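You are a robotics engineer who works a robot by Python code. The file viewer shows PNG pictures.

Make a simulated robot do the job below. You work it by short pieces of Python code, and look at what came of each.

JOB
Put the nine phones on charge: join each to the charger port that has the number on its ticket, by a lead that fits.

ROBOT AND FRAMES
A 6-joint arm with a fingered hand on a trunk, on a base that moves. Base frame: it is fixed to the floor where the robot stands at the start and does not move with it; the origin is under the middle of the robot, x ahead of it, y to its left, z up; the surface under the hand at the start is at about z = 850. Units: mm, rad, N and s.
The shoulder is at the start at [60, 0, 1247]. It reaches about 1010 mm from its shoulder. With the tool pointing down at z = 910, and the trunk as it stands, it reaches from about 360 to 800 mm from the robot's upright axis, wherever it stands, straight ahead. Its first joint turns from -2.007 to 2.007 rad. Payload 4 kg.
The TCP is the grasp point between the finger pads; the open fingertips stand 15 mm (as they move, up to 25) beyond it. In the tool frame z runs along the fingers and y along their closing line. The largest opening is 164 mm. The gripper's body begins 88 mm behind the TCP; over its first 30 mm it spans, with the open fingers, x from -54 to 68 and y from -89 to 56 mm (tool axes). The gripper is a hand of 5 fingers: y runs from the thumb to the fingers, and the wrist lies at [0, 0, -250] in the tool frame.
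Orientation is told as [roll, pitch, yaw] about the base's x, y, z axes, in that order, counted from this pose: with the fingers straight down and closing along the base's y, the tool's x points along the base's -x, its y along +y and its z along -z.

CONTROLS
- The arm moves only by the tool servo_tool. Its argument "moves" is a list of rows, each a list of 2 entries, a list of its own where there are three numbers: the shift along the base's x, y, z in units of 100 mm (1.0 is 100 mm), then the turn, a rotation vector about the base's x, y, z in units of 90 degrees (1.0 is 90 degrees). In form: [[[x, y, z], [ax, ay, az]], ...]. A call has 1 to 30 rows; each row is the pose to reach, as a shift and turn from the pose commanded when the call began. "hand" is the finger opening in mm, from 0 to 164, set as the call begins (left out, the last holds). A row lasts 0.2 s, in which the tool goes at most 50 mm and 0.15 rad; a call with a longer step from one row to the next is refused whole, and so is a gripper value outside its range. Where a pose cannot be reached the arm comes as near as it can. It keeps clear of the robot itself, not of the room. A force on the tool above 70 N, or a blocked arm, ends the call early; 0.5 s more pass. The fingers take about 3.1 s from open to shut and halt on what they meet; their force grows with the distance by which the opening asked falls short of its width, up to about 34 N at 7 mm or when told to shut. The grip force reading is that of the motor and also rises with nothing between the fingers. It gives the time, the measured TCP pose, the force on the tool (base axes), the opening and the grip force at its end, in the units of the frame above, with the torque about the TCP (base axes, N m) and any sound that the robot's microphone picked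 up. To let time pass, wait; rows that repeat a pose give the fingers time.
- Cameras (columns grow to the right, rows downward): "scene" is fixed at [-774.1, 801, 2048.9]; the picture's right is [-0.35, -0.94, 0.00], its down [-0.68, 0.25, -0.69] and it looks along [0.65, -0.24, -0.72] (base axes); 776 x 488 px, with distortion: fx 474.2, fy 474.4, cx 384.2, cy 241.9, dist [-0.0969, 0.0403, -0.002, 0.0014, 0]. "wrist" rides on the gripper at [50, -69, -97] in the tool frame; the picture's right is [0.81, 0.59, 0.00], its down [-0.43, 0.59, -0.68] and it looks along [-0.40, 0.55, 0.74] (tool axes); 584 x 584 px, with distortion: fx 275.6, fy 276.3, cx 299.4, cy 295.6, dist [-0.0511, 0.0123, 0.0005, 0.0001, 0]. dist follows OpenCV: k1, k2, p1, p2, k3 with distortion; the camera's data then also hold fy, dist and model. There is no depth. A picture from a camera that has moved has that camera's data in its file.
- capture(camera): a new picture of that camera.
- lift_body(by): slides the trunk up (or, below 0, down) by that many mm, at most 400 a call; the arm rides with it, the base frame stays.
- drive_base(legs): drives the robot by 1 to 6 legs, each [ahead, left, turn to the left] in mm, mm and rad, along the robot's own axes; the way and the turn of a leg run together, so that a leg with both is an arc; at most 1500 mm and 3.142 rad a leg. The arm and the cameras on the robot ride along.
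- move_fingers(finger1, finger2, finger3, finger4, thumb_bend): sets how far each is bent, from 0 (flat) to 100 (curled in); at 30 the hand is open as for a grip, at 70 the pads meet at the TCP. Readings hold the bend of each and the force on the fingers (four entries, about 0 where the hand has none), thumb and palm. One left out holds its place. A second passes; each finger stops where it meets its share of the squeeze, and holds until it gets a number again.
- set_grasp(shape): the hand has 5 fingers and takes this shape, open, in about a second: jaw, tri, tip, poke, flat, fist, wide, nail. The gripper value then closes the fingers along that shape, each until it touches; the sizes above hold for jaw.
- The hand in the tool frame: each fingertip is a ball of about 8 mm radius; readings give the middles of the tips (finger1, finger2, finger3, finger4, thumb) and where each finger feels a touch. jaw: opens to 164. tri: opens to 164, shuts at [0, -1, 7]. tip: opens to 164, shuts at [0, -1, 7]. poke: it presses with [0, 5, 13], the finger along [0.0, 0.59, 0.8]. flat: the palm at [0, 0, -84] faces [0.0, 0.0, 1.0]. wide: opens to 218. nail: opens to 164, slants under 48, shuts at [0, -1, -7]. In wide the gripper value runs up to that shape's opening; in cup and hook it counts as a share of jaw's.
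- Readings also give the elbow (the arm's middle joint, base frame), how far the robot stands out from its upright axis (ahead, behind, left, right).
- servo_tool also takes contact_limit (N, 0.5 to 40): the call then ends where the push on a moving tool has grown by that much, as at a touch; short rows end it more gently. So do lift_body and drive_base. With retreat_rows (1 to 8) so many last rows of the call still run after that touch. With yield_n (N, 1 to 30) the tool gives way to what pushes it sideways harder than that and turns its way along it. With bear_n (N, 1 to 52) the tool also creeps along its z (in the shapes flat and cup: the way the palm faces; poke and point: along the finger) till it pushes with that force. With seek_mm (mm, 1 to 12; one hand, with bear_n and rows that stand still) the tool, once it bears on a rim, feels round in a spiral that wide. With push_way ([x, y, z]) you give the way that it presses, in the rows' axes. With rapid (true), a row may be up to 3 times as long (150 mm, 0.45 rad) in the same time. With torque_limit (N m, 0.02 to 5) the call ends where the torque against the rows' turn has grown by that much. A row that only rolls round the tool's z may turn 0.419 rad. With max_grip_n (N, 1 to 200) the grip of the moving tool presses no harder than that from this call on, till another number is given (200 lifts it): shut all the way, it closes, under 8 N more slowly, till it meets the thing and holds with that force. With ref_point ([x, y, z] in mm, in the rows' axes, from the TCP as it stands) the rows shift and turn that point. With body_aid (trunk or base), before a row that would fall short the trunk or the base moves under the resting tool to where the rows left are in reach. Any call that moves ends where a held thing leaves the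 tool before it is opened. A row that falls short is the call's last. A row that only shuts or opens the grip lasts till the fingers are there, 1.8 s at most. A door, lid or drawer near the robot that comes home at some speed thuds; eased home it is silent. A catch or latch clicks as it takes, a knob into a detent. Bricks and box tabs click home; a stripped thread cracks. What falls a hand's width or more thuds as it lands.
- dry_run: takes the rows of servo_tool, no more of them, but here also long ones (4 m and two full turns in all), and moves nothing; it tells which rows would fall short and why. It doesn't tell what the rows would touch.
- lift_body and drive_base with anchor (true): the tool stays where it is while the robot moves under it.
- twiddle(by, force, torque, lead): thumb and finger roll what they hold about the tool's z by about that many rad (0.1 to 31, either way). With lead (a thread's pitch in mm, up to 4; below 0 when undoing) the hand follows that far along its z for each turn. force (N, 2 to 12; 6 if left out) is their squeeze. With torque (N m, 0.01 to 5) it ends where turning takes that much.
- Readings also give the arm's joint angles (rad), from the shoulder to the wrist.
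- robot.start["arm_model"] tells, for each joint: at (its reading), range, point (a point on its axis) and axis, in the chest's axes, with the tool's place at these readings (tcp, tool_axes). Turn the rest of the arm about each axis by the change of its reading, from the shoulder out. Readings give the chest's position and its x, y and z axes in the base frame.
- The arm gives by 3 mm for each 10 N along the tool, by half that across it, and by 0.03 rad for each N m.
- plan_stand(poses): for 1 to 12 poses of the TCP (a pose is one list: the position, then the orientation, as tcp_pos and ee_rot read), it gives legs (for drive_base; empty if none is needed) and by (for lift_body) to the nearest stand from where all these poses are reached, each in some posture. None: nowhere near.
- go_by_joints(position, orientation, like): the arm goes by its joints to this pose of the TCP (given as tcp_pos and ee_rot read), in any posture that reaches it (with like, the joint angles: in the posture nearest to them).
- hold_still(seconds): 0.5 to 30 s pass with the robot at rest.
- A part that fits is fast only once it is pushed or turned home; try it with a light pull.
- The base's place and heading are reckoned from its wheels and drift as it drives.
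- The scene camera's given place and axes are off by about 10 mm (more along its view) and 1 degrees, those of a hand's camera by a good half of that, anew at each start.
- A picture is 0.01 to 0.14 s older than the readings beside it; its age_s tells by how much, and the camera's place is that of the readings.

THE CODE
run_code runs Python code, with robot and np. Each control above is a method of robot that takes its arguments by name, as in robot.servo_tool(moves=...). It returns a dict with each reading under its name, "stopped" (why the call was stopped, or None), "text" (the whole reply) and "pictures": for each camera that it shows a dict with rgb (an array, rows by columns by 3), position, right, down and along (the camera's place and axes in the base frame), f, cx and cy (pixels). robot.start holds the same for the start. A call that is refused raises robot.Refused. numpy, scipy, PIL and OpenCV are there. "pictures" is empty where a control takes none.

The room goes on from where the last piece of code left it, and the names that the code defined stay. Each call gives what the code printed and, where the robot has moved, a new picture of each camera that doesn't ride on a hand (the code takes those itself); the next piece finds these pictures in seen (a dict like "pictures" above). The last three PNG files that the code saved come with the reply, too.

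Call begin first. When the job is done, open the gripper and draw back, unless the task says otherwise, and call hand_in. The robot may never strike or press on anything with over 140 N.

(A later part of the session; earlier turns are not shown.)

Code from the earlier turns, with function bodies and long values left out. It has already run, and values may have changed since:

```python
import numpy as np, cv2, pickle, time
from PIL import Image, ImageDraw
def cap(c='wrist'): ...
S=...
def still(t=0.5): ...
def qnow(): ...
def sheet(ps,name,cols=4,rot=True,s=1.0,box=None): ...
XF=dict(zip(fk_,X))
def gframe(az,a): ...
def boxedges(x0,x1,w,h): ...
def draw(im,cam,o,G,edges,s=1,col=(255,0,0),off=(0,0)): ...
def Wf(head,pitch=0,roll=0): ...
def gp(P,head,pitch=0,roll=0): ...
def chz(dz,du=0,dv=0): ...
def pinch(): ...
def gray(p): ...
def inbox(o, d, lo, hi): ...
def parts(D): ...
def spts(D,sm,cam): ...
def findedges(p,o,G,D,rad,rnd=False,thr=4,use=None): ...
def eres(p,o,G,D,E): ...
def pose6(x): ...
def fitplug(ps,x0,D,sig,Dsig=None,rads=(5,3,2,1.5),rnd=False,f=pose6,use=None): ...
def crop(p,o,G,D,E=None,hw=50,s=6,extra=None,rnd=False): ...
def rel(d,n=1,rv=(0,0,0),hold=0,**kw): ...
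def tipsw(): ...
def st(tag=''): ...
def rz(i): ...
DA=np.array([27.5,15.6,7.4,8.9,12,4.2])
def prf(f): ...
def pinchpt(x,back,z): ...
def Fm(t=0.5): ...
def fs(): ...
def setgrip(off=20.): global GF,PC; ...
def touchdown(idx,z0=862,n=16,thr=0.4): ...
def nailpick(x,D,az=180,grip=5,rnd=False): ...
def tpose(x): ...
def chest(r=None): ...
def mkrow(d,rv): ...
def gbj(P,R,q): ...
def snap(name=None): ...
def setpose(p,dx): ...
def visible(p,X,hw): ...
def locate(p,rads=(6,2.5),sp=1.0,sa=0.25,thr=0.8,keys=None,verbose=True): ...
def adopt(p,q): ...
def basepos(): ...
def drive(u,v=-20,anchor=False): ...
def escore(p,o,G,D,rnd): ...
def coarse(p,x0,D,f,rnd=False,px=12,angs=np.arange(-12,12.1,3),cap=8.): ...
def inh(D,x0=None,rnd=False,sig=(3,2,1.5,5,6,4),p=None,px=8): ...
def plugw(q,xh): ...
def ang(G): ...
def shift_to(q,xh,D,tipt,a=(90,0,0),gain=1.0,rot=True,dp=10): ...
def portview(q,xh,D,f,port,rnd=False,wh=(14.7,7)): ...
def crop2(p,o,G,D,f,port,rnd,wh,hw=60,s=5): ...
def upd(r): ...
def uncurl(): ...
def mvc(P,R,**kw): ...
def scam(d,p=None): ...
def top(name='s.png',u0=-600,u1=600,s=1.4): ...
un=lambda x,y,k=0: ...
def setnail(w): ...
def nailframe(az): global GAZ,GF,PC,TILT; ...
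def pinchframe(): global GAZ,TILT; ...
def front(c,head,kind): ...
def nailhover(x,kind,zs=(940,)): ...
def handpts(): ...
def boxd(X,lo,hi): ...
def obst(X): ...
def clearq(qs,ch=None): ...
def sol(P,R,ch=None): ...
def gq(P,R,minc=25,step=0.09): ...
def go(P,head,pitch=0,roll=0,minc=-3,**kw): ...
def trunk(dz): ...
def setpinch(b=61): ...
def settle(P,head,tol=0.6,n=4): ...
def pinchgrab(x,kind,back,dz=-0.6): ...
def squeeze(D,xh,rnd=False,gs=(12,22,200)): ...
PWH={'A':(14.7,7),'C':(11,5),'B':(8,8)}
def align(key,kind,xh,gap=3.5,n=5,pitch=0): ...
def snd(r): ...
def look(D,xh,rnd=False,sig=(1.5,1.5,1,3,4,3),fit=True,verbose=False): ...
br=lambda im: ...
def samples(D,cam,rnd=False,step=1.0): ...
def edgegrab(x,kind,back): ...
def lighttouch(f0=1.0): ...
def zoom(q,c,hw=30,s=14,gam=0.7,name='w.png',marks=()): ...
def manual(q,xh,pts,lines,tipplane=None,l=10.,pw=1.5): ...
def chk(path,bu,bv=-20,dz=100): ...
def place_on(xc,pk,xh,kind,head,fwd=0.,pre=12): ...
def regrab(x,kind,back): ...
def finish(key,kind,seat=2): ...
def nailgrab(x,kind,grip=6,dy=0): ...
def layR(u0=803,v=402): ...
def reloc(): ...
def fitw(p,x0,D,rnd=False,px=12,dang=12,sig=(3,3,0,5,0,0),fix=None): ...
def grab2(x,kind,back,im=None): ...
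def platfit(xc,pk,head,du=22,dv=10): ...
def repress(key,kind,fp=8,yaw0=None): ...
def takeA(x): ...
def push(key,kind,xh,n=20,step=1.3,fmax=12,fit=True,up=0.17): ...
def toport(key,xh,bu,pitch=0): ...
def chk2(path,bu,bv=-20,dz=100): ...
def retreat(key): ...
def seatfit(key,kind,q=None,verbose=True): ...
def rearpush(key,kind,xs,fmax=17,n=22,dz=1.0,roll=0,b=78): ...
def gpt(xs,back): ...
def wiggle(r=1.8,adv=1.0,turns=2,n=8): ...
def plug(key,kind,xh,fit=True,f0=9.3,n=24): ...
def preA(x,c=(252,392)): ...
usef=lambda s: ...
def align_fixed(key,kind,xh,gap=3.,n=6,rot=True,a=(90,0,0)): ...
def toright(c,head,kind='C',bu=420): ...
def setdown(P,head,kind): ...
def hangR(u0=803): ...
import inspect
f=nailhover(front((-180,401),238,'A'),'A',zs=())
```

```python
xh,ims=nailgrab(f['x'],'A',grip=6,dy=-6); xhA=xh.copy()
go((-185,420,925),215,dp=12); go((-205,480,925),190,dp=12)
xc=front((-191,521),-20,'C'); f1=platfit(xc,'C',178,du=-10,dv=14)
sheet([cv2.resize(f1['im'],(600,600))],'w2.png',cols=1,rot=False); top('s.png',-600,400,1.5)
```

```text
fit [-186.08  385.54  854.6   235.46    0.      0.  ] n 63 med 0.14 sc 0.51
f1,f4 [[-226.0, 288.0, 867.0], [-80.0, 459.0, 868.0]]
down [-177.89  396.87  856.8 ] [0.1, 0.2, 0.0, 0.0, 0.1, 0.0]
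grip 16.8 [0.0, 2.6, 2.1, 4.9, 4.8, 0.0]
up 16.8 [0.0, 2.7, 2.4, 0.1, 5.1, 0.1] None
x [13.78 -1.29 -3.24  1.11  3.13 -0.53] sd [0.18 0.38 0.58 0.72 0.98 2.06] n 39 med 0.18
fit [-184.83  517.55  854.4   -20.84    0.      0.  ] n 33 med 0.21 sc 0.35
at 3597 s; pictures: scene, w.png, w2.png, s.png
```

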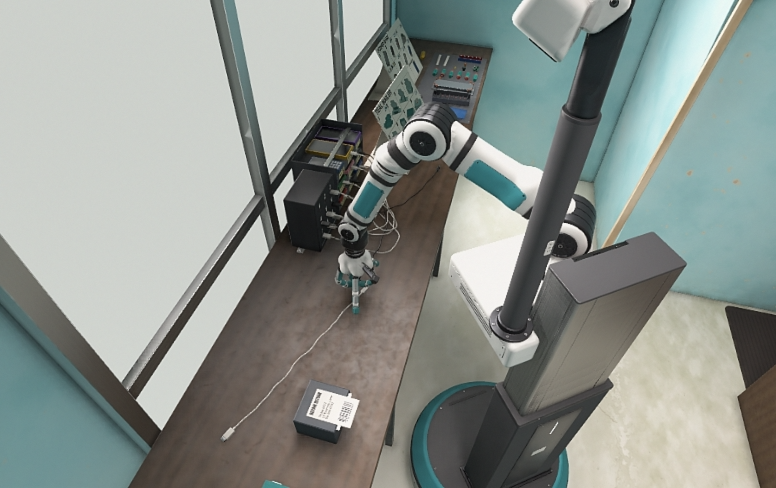

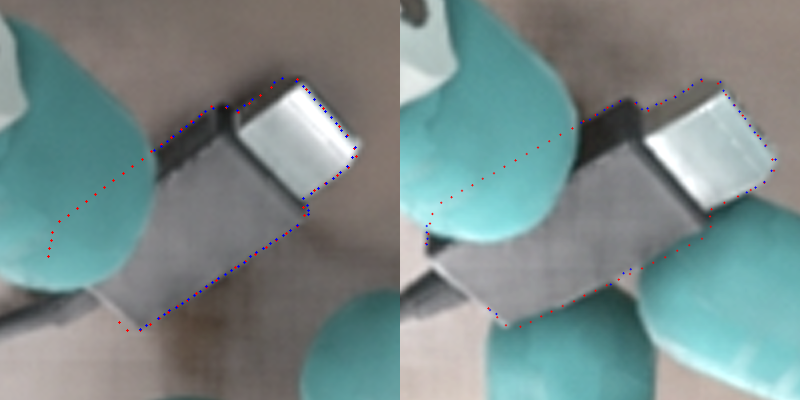

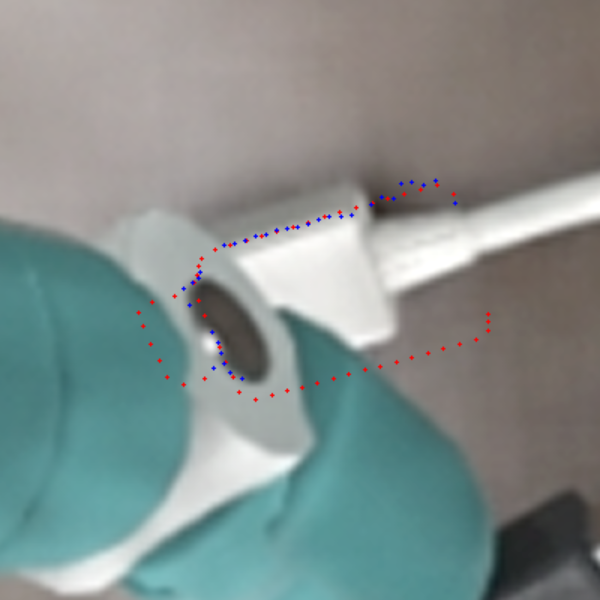

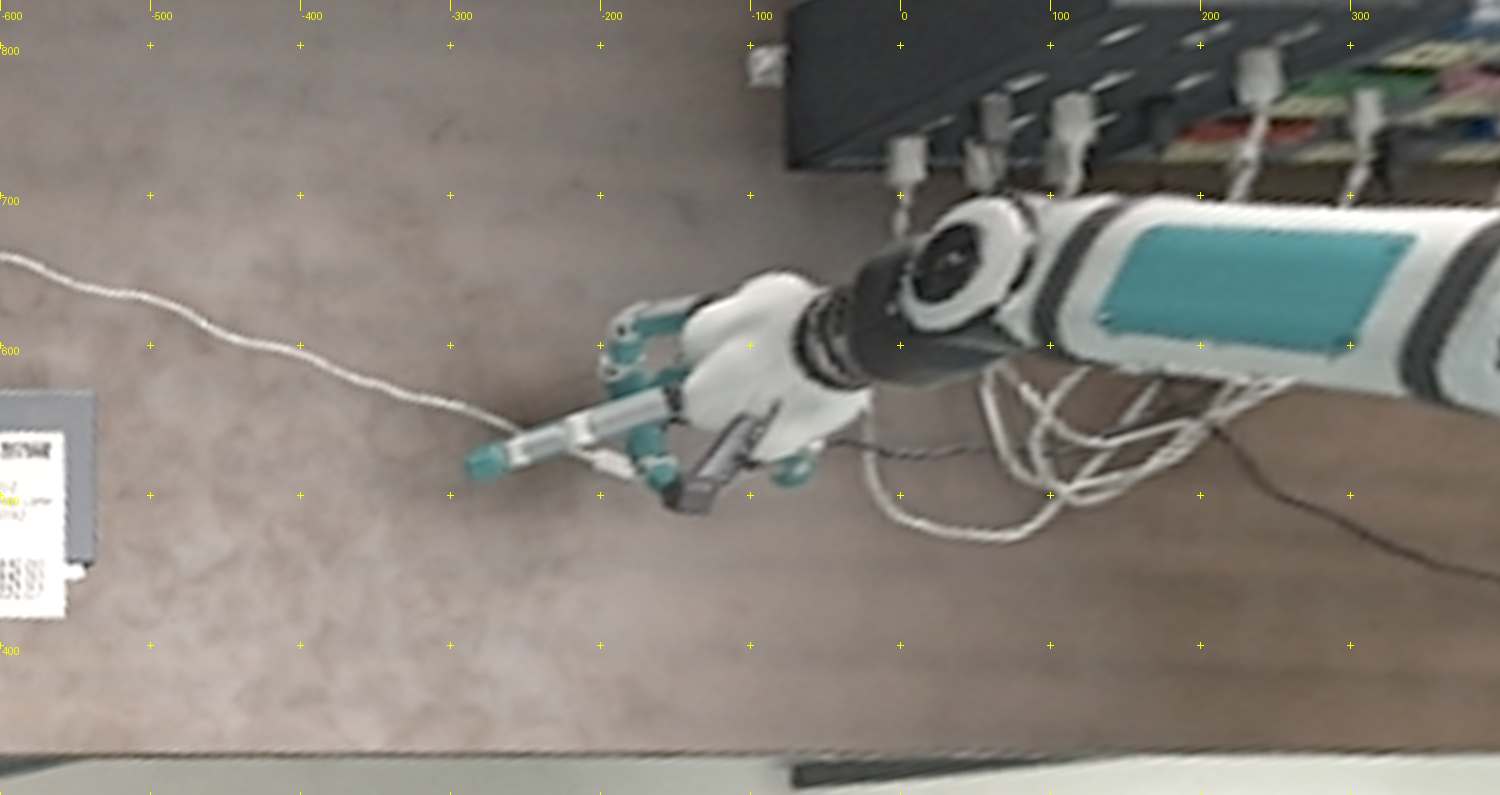

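```python
xc=front((-187,516),-20,'C'); f1=platfit(xc,'C',178,du=2,dv=28)
sheet([cv2.resize(f1['im'],(600,600))],'w2.png',cols=1,rot=False); Image.fromarray(cap()['rgb']).save('w.png')
```

```text
fit [-179.56  513.16  854.4   -20.95    0.      0.  ] n 67 med 0.11 sc 0.82
at 3599 s; pictures: scene, w2.png, w.png
```

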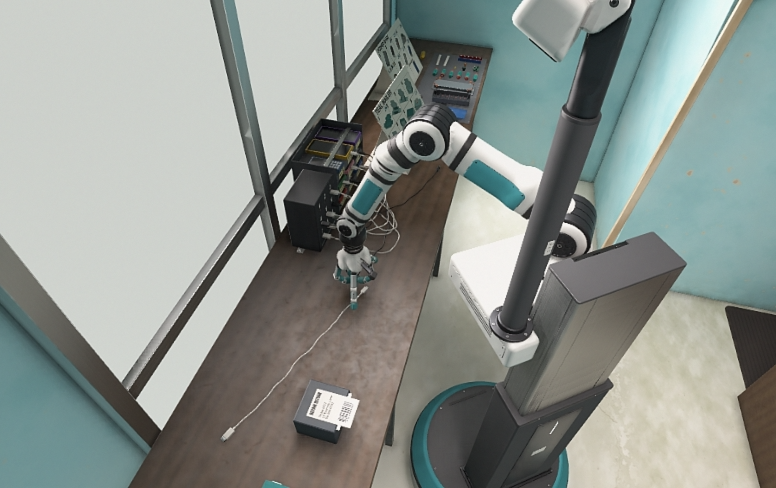

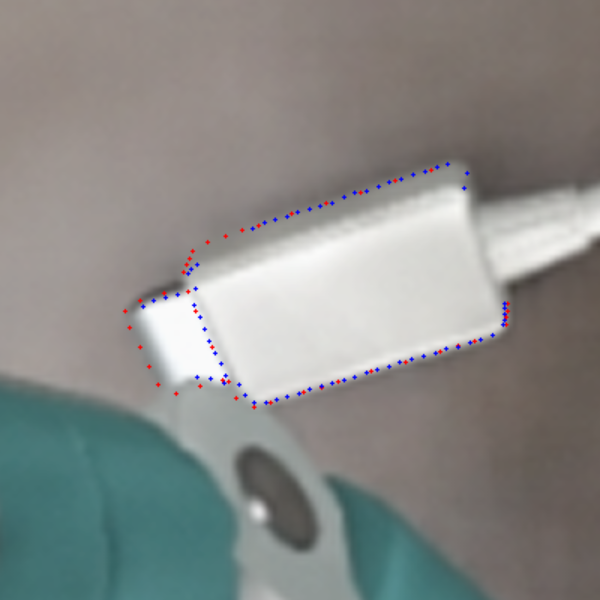

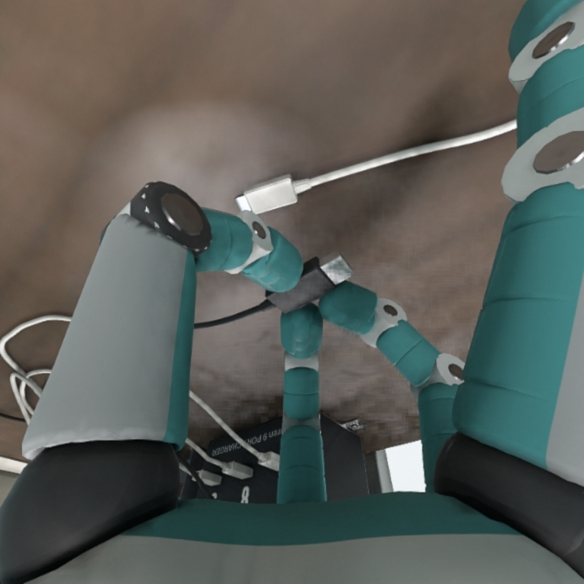

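```python
f,xcC=place_on(f1['x'],'C',[13.8,-0.9,-3.2,0,0,0],'A',176,pre=14)
xP=f['x']; sheet([cv2.resize(f['im'],(600,600))],'w.png',cols=1,rot=False)
```

```text
fit [-179.34  512.71  854.4   -20.51    0.      0.  ] n 36 med 0.09 sc 0.40
placed at [-189.5   517.05  864.81] want z 864.6 True
fit [-203.98  518.12  861.58  173.53   -0.48    2.07] n 49 med 0.17 sc 0.35
at 3608 s; pictures: scene, w.png
```

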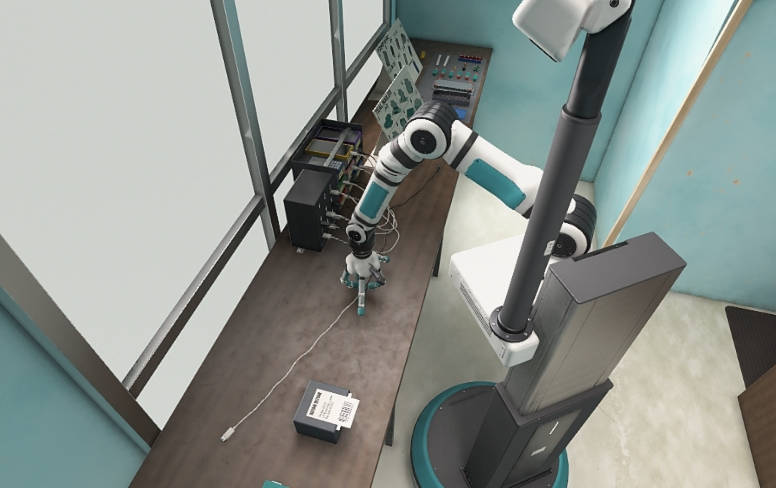

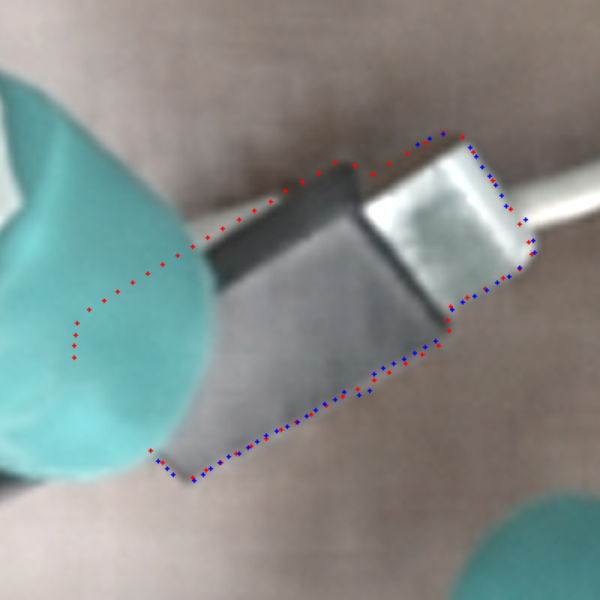

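```python
x=xP.copy(); x[2]=861.9; x[4:]=0
rel((0,0,110),3); setpinch(); b=basepos()[0]
print(chk([(pinchpt(x,19,950),174),(pinchpt(x,19,862),174),(pinchpt(x,19,1000),174),((-130,500,1080),150),((0,540,1100),110),((7.6,620,1050),90),((7.6,694,1015),90,-3)],b[0],bv=b[1]))
gq(*gp(pinchpt(x,19,970),x[3])); print(qnow())
go(pinchpt(x,19,895),x[3]); still(); f=fitw(snap(),x,DA,px=8,dang=6)
sheet([cv2.resize(f['im'],(600,600))],'w.png',cols=1,rot=False)
```

```text
[61.0, 80.0, 90.0, 61.0, 100.0]
({'margin': 0.41, 'step': 0.15, 'end': array([-0.43,  0.97,  1.52,  1.35,  0.31,  1.39])}, 27.0, array([-0.44,  1.05,  1.62,  0.81,  0.96,  0.53]), array([-0.43,  0.97,  1.52,  1.35,  0.31,  1.39]))
[-0.44  1.    1.66  0.81  0.97  0.56]
fit [-202.32  517.61  861.9   175.23    0.      0.  ] n 51 med 0.12 sc 0.61
at 3629 s; pictures: scene, w.png
```

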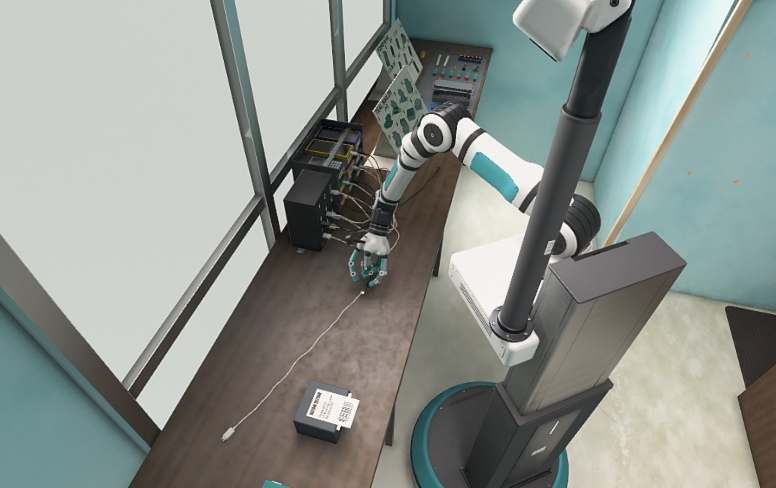

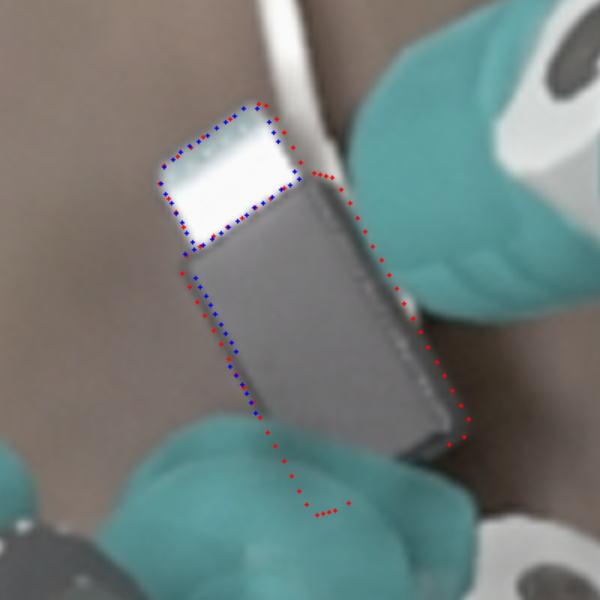

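```python
x=f['x'].copy(); x[3]=174.3
xh=grab2(x,'A',19,f['im'])
```

```text
fit [-203.1   518.33  861.9   175.67    0.      0.  ] n 55 med 0.10 sc 0.64
err [0.73 0.08 0.05] [0.0, 0.0, 0.0, 0.0, 0.0, 0.1]
closed pinch [-182.04  515.9   861.62] F [0.33 0.11 0.87] ff [1.0, 0.0, 0.1, 1.0, 0.0, 0.0] bend [66.0, 79.0, 89.0, 66.0, 100.0] stop None 
lift pinch [-183.1   517.1   870.02] F [ 0.25  0.03 -0.22] ff [1.0, 0.1, 0.0, 0.9, 0.0, 0.0] bend [66.0, 80.0, 89.0, 66.0, 100.0] stop None 
x [20.79 -0.12 -1.95  2.47  2.21  7.64] sd [0.42 0.43 1.02 0.78 1.4  2.22] n 60 med 0.15
[9.0, 0.0, 0.0, 9.0, 0.0, 0.1] [13.33  2.65  7.  ] [12.39 -2.66  7.  ] [[7.7, -2.9, 6.9], None, None, [-8.8, -1.6, 6.5], None]
x [17.71 -0.57 -3.61  1.73  0.63  9.97] sd [0.42 0.44 1.09 0.82 1.5  2.13] n 63 med 0.18
at 3650 s; pictures: scene, w.png
```

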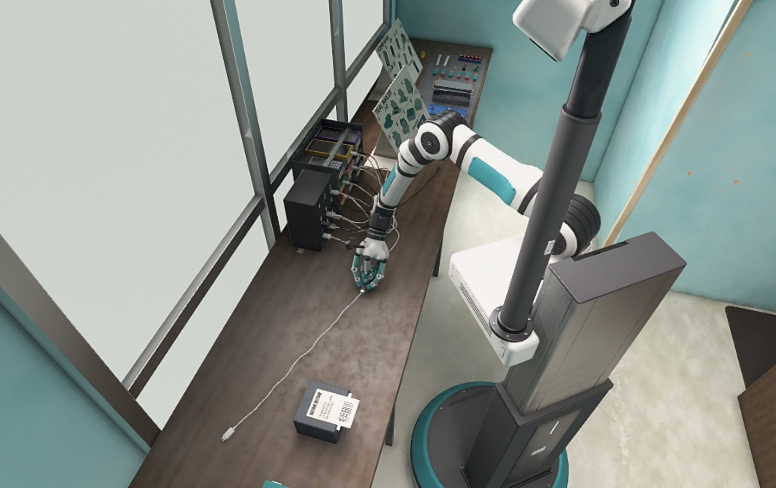

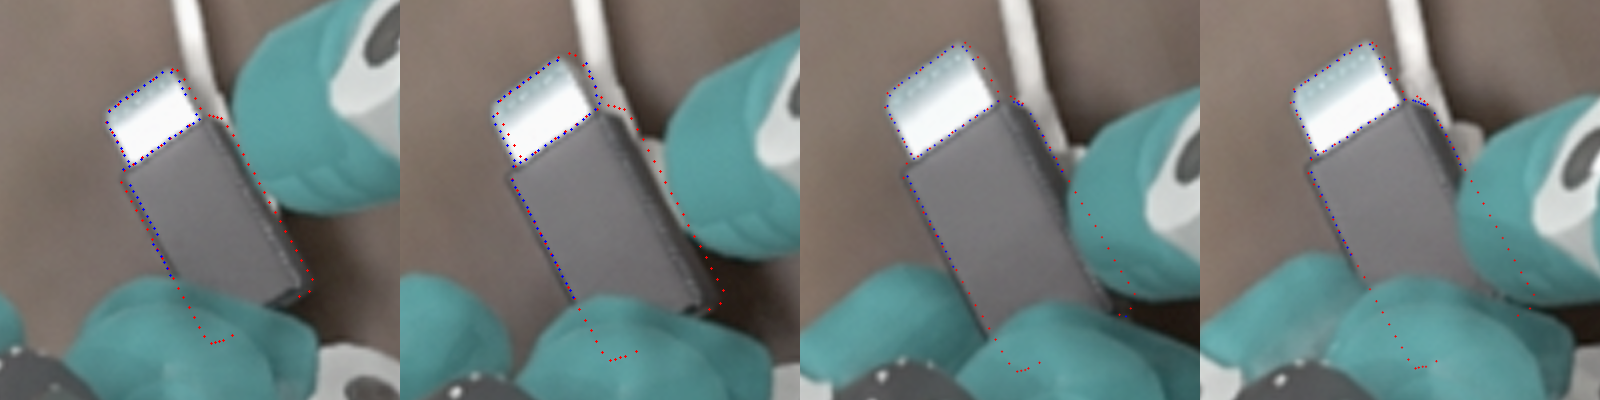

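```python
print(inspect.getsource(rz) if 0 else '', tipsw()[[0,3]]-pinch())
ims=[]
go((-183,517,930),175,dp=14); still(); p1=snap()
go((-175,505,1000),175,dp=14); still(); p2=snap()
for p in (p1,p2):
    for x0,sig in (([17.3,-0.7,-2.5,0,-2,2],(2,1,1,3,4,4)),([17.3,-0.7,-2.5,0,-3,1],(2,1,0.2,3,1,1))):
        f=fitplug([p],x0,DA,sig,f=tpose,rnd=False,rads=(2.5,2,1.5)); prf(f)
        ims.append(crop(p,*tpose(f['x']),DA,f['E'][0],hw=50,s=7))
sheet(ims,'w.png',cols=2,rot=False)
```

```text
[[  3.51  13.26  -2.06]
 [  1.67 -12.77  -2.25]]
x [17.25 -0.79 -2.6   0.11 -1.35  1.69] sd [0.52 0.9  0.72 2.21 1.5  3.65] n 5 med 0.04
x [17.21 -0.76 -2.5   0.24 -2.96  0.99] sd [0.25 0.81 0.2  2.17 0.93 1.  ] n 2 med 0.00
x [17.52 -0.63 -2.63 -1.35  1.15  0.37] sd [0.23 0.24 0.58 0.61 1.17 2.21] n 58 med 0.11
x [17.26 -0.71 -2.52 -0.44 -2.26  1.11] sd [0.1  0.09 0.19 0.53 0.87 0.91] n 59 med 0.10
at 3654 s; pictures: scene, w.png
```

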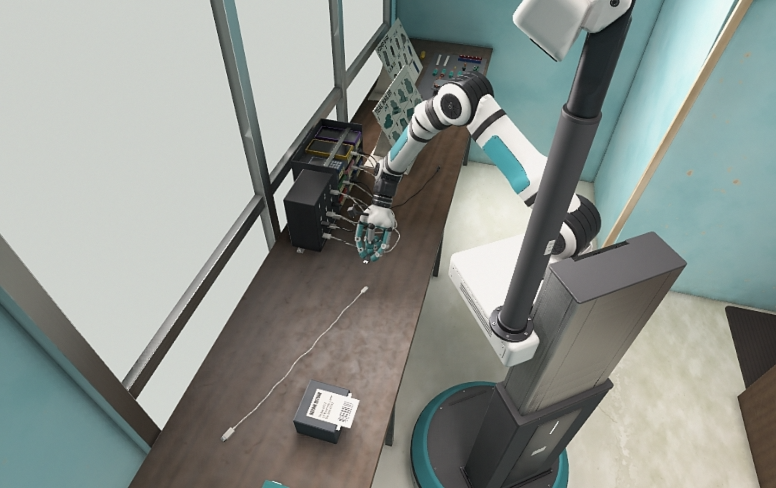

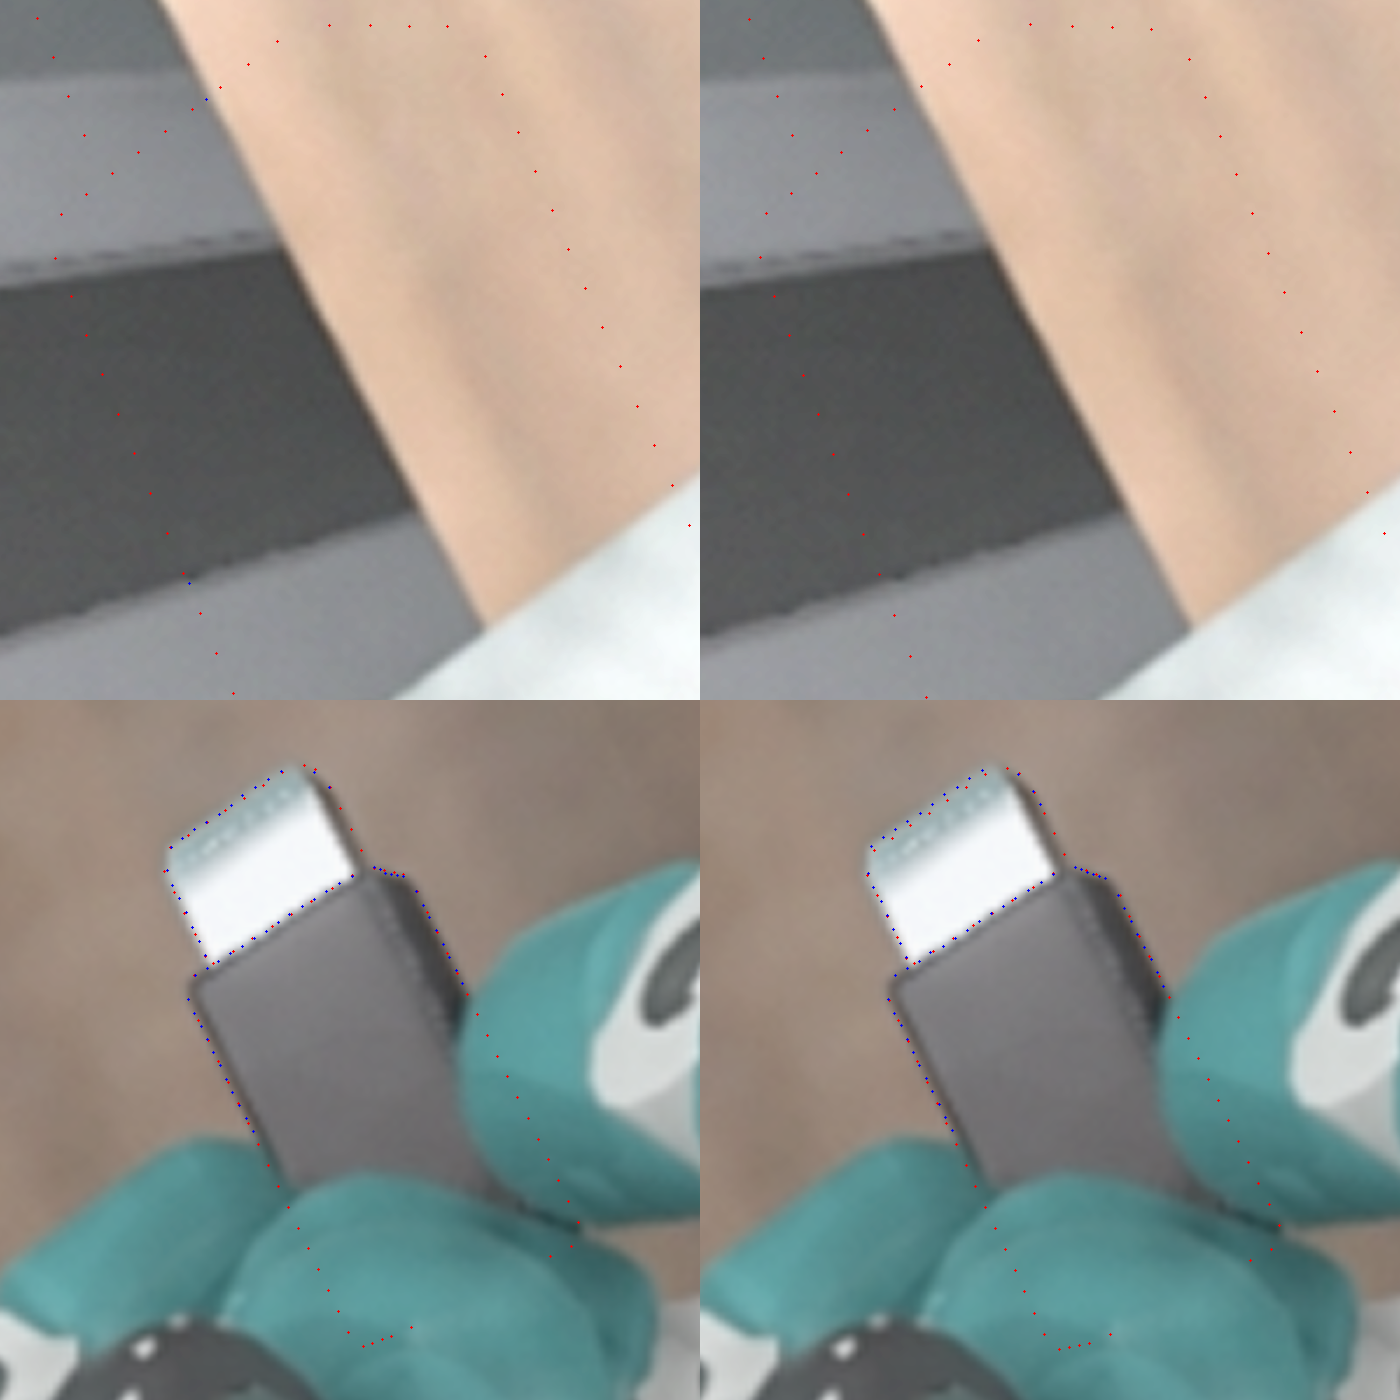

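```python
xh=np.array([17.45,-0.65,-2.6,-1.2,0,0.5])
go((-120,515,1040),150,dp=12); print(Fm()); go((-20,560,1065),110,dp=12); print(Fm()); go((7.6,620,1045),90,dp=12); print(Fm()); reloc()
go((7.6,660,1019),90); reloc(); print(Fm(),S.r['finger forces'])
f=inh(DA,xh,px=3); top('s.png',-300,500,1.8); sheet([f['im']],'w.png',cols=1,rot=False)
```

```text
[0.35 0.03 0.08]
[-0.05  0.04 -0.42]
[ 0.42 -0.18 -0.12]
loc ['P1', 'D1', 'P2', 'D2', 'D4', 'D5', 'D7'] d [-6.84  4.24  0.49] [-0.27 -0.1   0.31] res 0.6
frame corr [12.73  1.19  0.  ] 9.29
loc ['P1', 'D1', 'P2', 'D2', 'D3', 'D4', 'D5'] d [ 0.2  -0.81 -0.72] [-0.22 -0.17  0.01] res 0.5
frame corr [13.01  0.38  0.  ] 9.3
[ 0.17 -0.31 -0.24] [9.0, 0.0, 0.0, 9.0, 0.0, 0.0]
x [17.32 -0.93 -2.41 -2.67  4.93  0.37] sd [0.2  0.24 0.54 0.68 1.39 2.88] n 63 med 0.16
at 3664 s; pictures: scene, s.png, w.png
```

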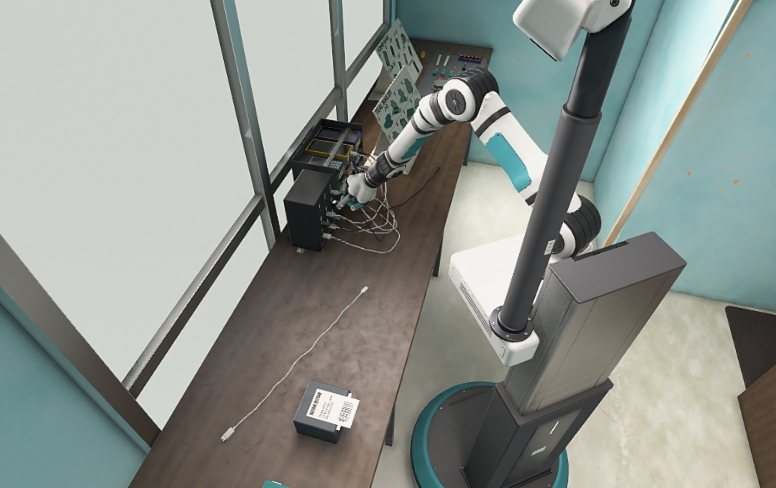

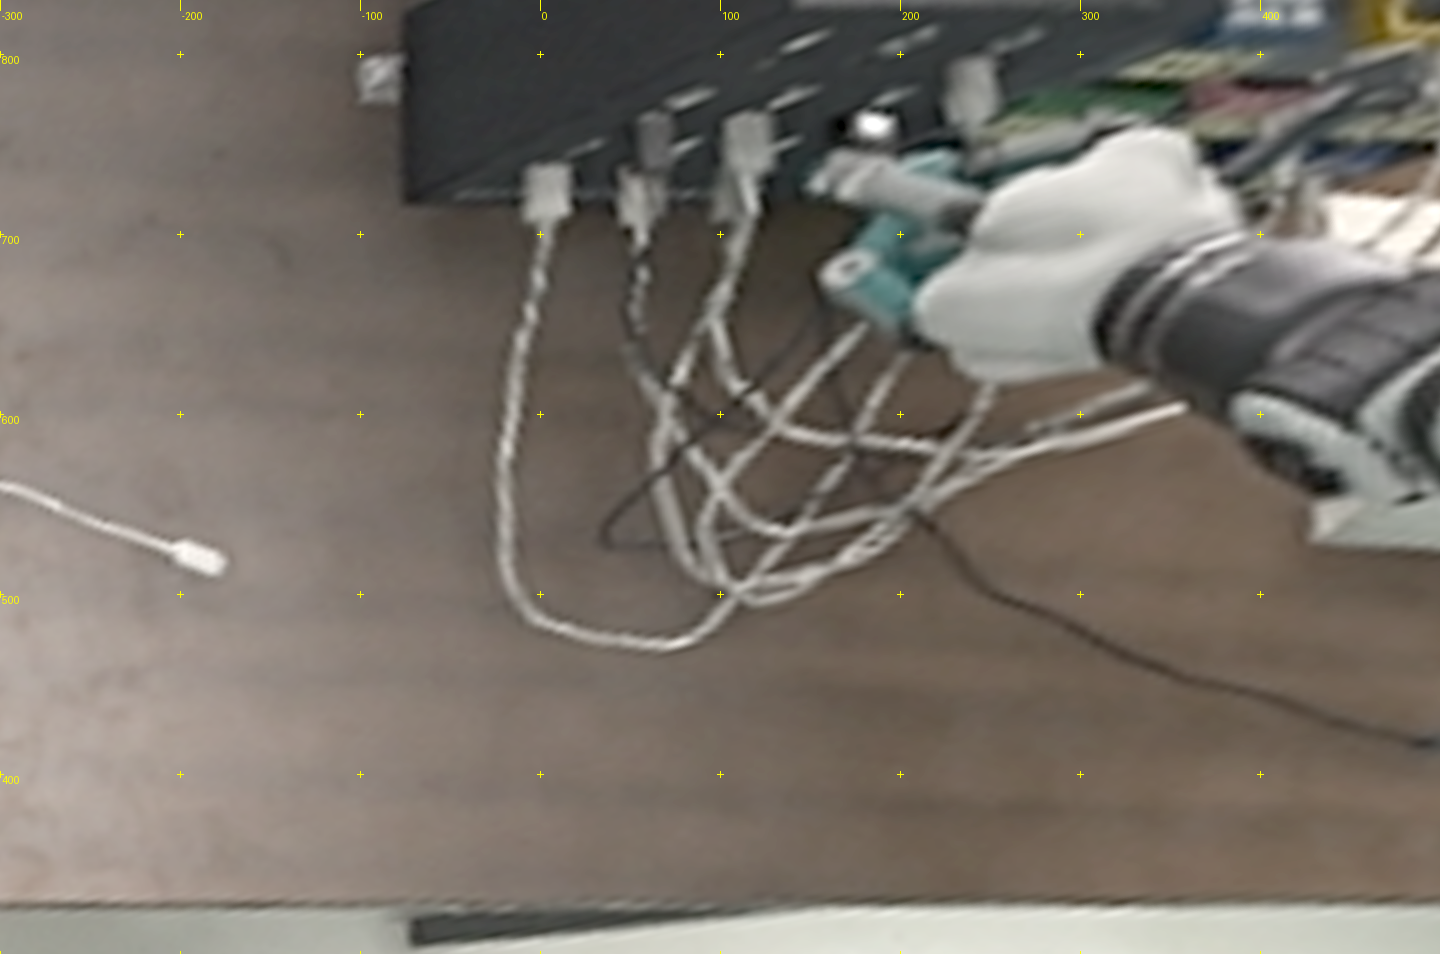

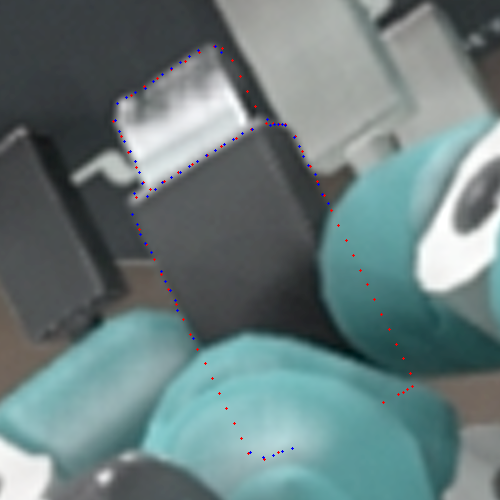

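```python
xh=np.array([17.35,-0.8,-2.45,-2,3,0.4])
q=align_fixed('P2','A',xh,a=(90,-1.5,0)); print(qnow(),clearq([qnow()]))
f=inh(DA,xh,px=2)
sheet([crop2(q,*plugw(q,xh),DA,None,XF['P2'],False,PWH['A']),cv2.resize(f['im'],(600,600))],'w.png',cols=2,rot=False)
```

```text
tip [   8.88  686.6  1016.25] ang [88.  3.  0.] xh [17.4 -0.8 -2.4 -2.   3.   0.4] nf 7 n None F [ 0.  -0.   0.1] ff 9.0 9.1 0.1
tip [   6.88  702.56 1014.82] ang [90. -2. -0.] xh [17.4 -0.8 -2.4 -2.   3.   0.4] nf 5 n None F [-0.3  0.2 -0.2] ff 9.0 9.1 0.0
tip [   7.52  710.84 1015.93] ang [90. -1.  0.] xh [17.4 -0.8 -2.4 -2.   3.   0.4] nf 5 n None F [ 0.4  0.2 -0.2] ff 9.0 9.0 0.1
tip [   7.48  710.81 1015.94] ang [90. -1.  0.] xh [17.4 -0.8 -2.4 -2.   3.   0.4] nf 5 n None F [ 0.   0.1 -0.5] ff 9.1 9.0 0.1
tip [   7.38  710.27 1014.64] ang [90. -1.  0.] xh [17.4 -0.8 -2.4 -2.   3.   0.4] nf 5 n None F [-0.1  0.3 -0. ] ff 9.0 9.0 0.1
tip [   7.06  710.75 1015.44] ang [90. -1.  0.] xh [17.4 -0.8 -2.4 -2.   3.   0.4] nf 5 n None F [ 0.2 -0.2  0. ] ff 9.0 9.0 0.1
tip [   7.93  710.51 1015.07] ang [90. -1.  0.] xh [17.4 -0.8 -2.4 -2.   3.   0.4] nf 5 n None F [-0.1 -0.  -0.3] ff 8.9 9.1 0.1
[-0.41  0.94  1.55  1.28  0.33  1.4 ] {'rack': 20.0, 'sign': 356.0, 'printer': 542.0, 'table': 159.0, 'window': 205.0}
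x [17.48 -0.32 -3.96 -2.59  4.12 -0.01] sd [0.2  0.28 0.78 0.67 1.64 3.05] n 59 med 0.15
at 3672 s; pictures: scene, w.png
```

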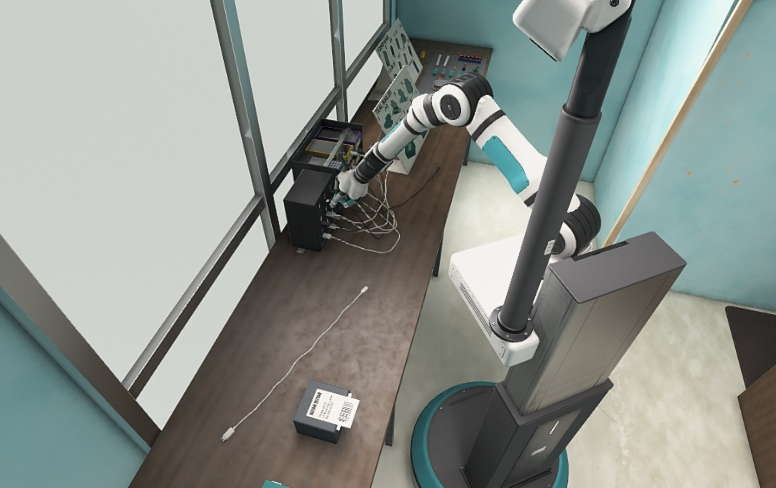

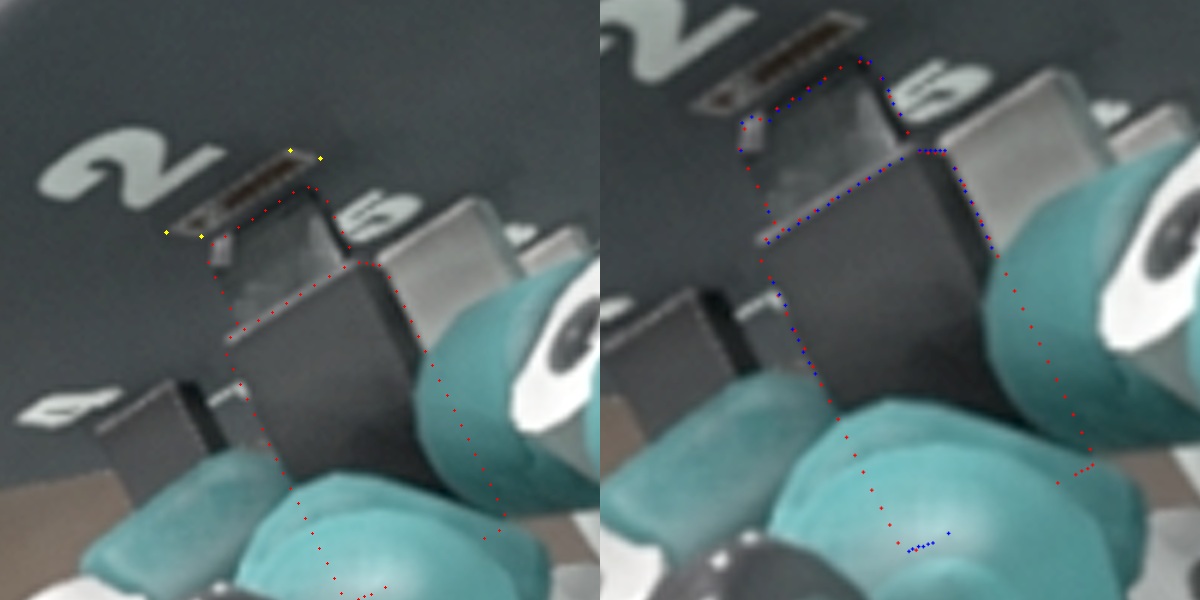

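```python
_,outs=push('P2','A',xh,n=9,fmax=5,fit=False)
sheet(outs[-4:],'w.png',cols=2,rot=False)
```

```text
tip [   7.29  711.93 1015.77] ang [90. -1.  0.] xh [17.4 -0.8 -2.4 -2.   3.   0.4] nf 5 n None F [-0.1 -0.1 -0.5] ff 9.0 8.9 0.1
tip [   7.56  713.14 1015.09] ang [90. -1.  0.] xh [17.4 -0.8 -2.4 -2.   3.   0.4] nf 5 n None F [-0.1  0.4 -0.2] ff 9.0 9.0 0.1
tip [   7.22  714.48 1015.03] ang [90. -1.  0.] xh [17.4 -0.8 -2.4 -2.   3.   0.4] nf 5 n None F [ 0.3 -0.8  0.2] ff 9.2 9.1 0.1
tip [   7.8   714.82 1014.83] ang [90. -1.  0.] xh [17.4 -0.8 -2.4 -2.   3.   0.4] nf 5 n None F [-0.4 -1.2 -0. ] ff 9.2 9.3 0.1
tip [   7.37  716.25 1015.25] ang [90. -1.  0.] xh [17.4 -0.8 -2.4 -2.   3.   0.4] nf 5 n None F [-0.8 -2.7  0.1] ff 9.3 9.1 0.1
tip [   7.87  717.85 1015.12] ang [90. -1.  0.] xh [17.4 -0.8 -2.4 -2.   3.   0.4] nf 5 n None F [-1.  -3.7  0.3] ff 9.5 9.8 0.1
tip [   8.09  718.4  1015.3 ] ang [90. -1.  0.] xh [17.4 -0.8 -2.4 -2.   3.   0.4] nf 5 n None F [-1.1 -4.2  0.2] ff 9.5 10.0 0.1
tip [   7.68  719.7  1015.8 ] ang [90. -1.  0.] xh [17.4 -0.8 -2.4 -2.   3.   0.4] nf 5 n None F [-1.  -5.8  0.5] ff 9.8 10.2 0.0
at 3682 s; pictures: scene, w.png
```

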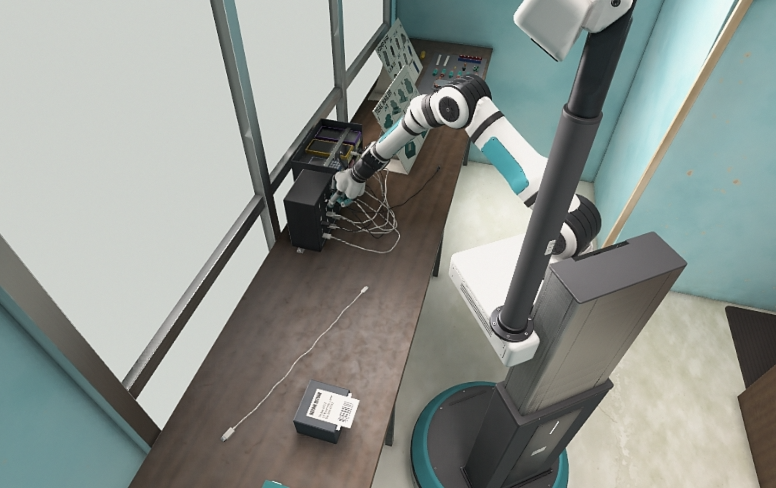

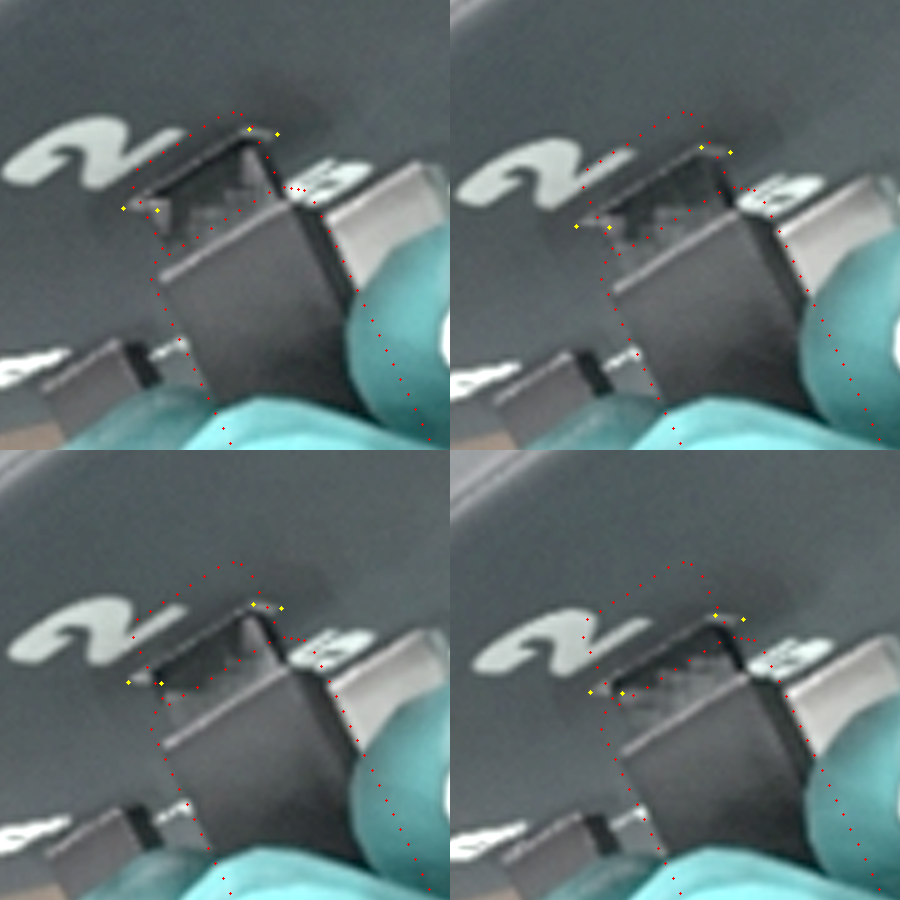

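```python
_=plug('P2','A',xh,fit=False)
```

```text
tip [   7.82  720.68 1015.95] ang [90. -1.  0.] xh [17.4 -0.8 -2.4 -2.   3.   0.4] nf 4 n None F [-1.2 -6.3  0.9] ff 10.0 10.3 0.1
tip [   7.89  721.56 1016.22] ang [90. -1.  0.] xh [17.4 -0.8 -2.4 -2.   3.   0.4] nf 4 n None F [-1.3 -6.9  0.9] ff 10.2 10.6 0.1
tip [   7.71  722.24 1016.18] ang [90. -1.  0.] xh [17.4 -0.8 -2.4 -2.   3.   0.4] nf 4 n None F [-1.5 -8.2  0.4] ff 10.2 10.5 0.1
tip [   7.37  722.99 1015.9 ] ang [90. -1.  0.] xh [17.4 -0.8 -2.4 -2.   3.   0.4] nf 4 n None F [-1.3 -8.1  0.7] ff 10.5 10.5 0.1
tip [   7.55  724.13 1016.05] ang [90. -1.  0.] xh [17.4 -0.8 -2.4 -2.   3.   0.4] nf 4 n None F [-1.4 -9.5  0.3] ff 10.6 10.8 0.2
wiggle [-1.41 -7.99  0.43] [10.9, 0.1, 0.1, 11.3, 0.1, 0.0] False
wiggle [-1.04 -7.93  0.13] [10.9, 0.0, 0.0, 11.2, 0.0, 0.1] False
   SOUND ['heard: snap']
wiggle [-1.79 -8.08 -1.04] [10.6, 0.0, 0.0, 11.1, 0.0, 0.1] True
SNAP True
seat [-2.79 -9.15  0.05] [10.7, 0.1, 0.0, 11.6, 0.0, 0.0]
pull [-0.72  1.02 -3.07] [9.4, 0.0, 0.0, 10.1, 0.0, 0.0]
before release [-0.55 -1.92 -2.42]
P2 seated [   7.36  713.01 1015.21   88.7     0.77    2.62] n 64 med 0.10 | all [(np.float64(713.0), 64, 0.1), (np.float64(712.9), 63, 0.12), (np.float64(709.1), 41, 0.07), (np.float64(708.9), 41, 0.09)]
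at 3717 s; pictures: scene, w2.png, s.png
```

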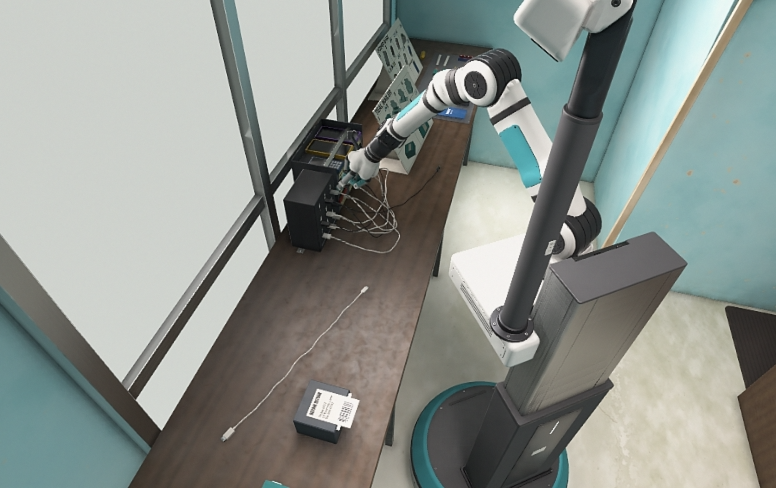

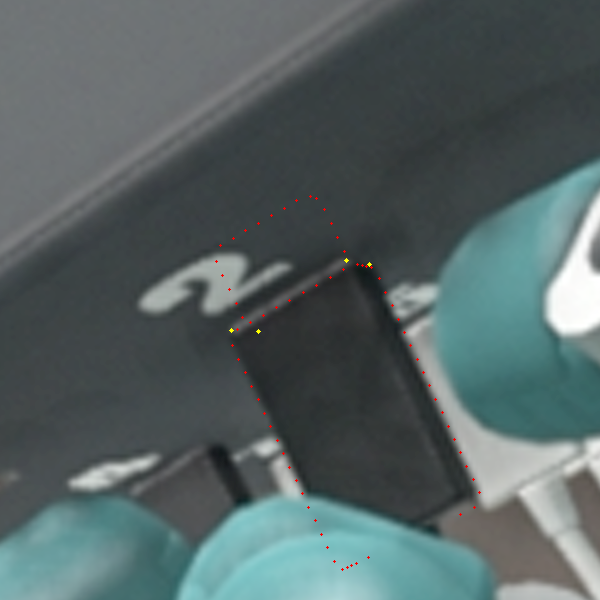

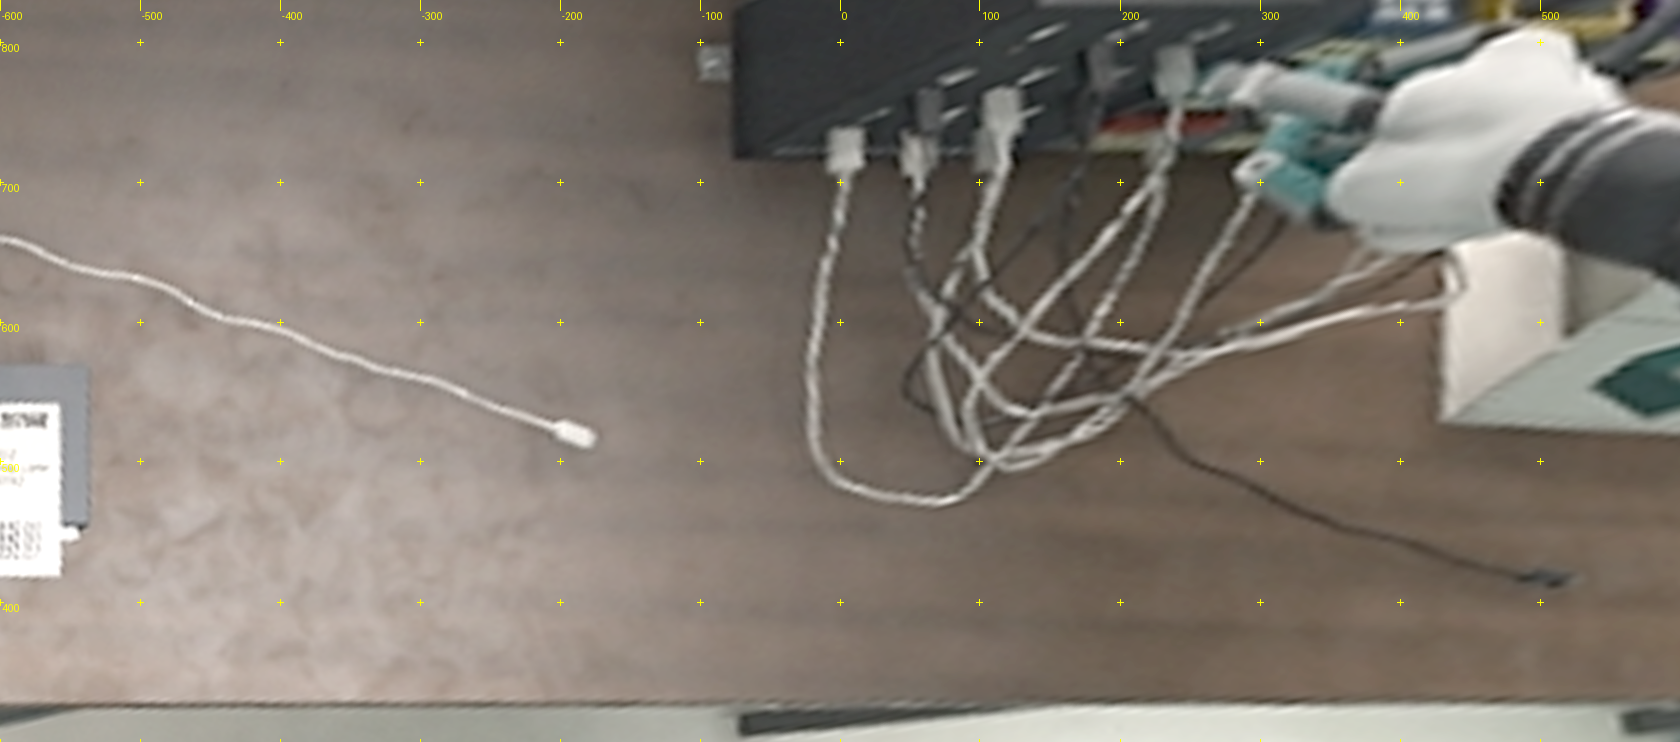

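```python
go((7,560,1110),90); go((-160,500,1130),80); setnail(12.4); nailframe(180); 
gq(*gp((-330,480,1080),-10)); drive(-160)
gq(*gp((-191,517,970),-21)); print(qnow(),basepos()[0])
f=nailhover(front((-191,517),-21,'C'),'C',zs=()); sheet([cv2.resize(f['im'],(600,600))],'w2.png',cols=1,rot=False)
```

```text
Traceback (most recent call last):
  File "code236", line 1, in <module>
    go((7,560,1110),90); go((-160,500,1130),80); setnail(12.4); nailframe(180);
                         ~~^^^^^^^^^^^^^^^^^^^^
  File "code58", line 43, in go
    if ti=='no ik' or ti['margin']<0.03 or ti['step']>0.45: raise RuntimeError('path %s'%ti)
                                                            ^^^^^^^^^^^^^^^^^^^^^^^^^^^^^^^^
RuntimeError: path {'margin': -0.03, 'step': 0.2, 'end': array([-0.65,  0.25,  2.47,  2.89,  0.29,  0.15])}
at 3718 s; pictures: scene
```

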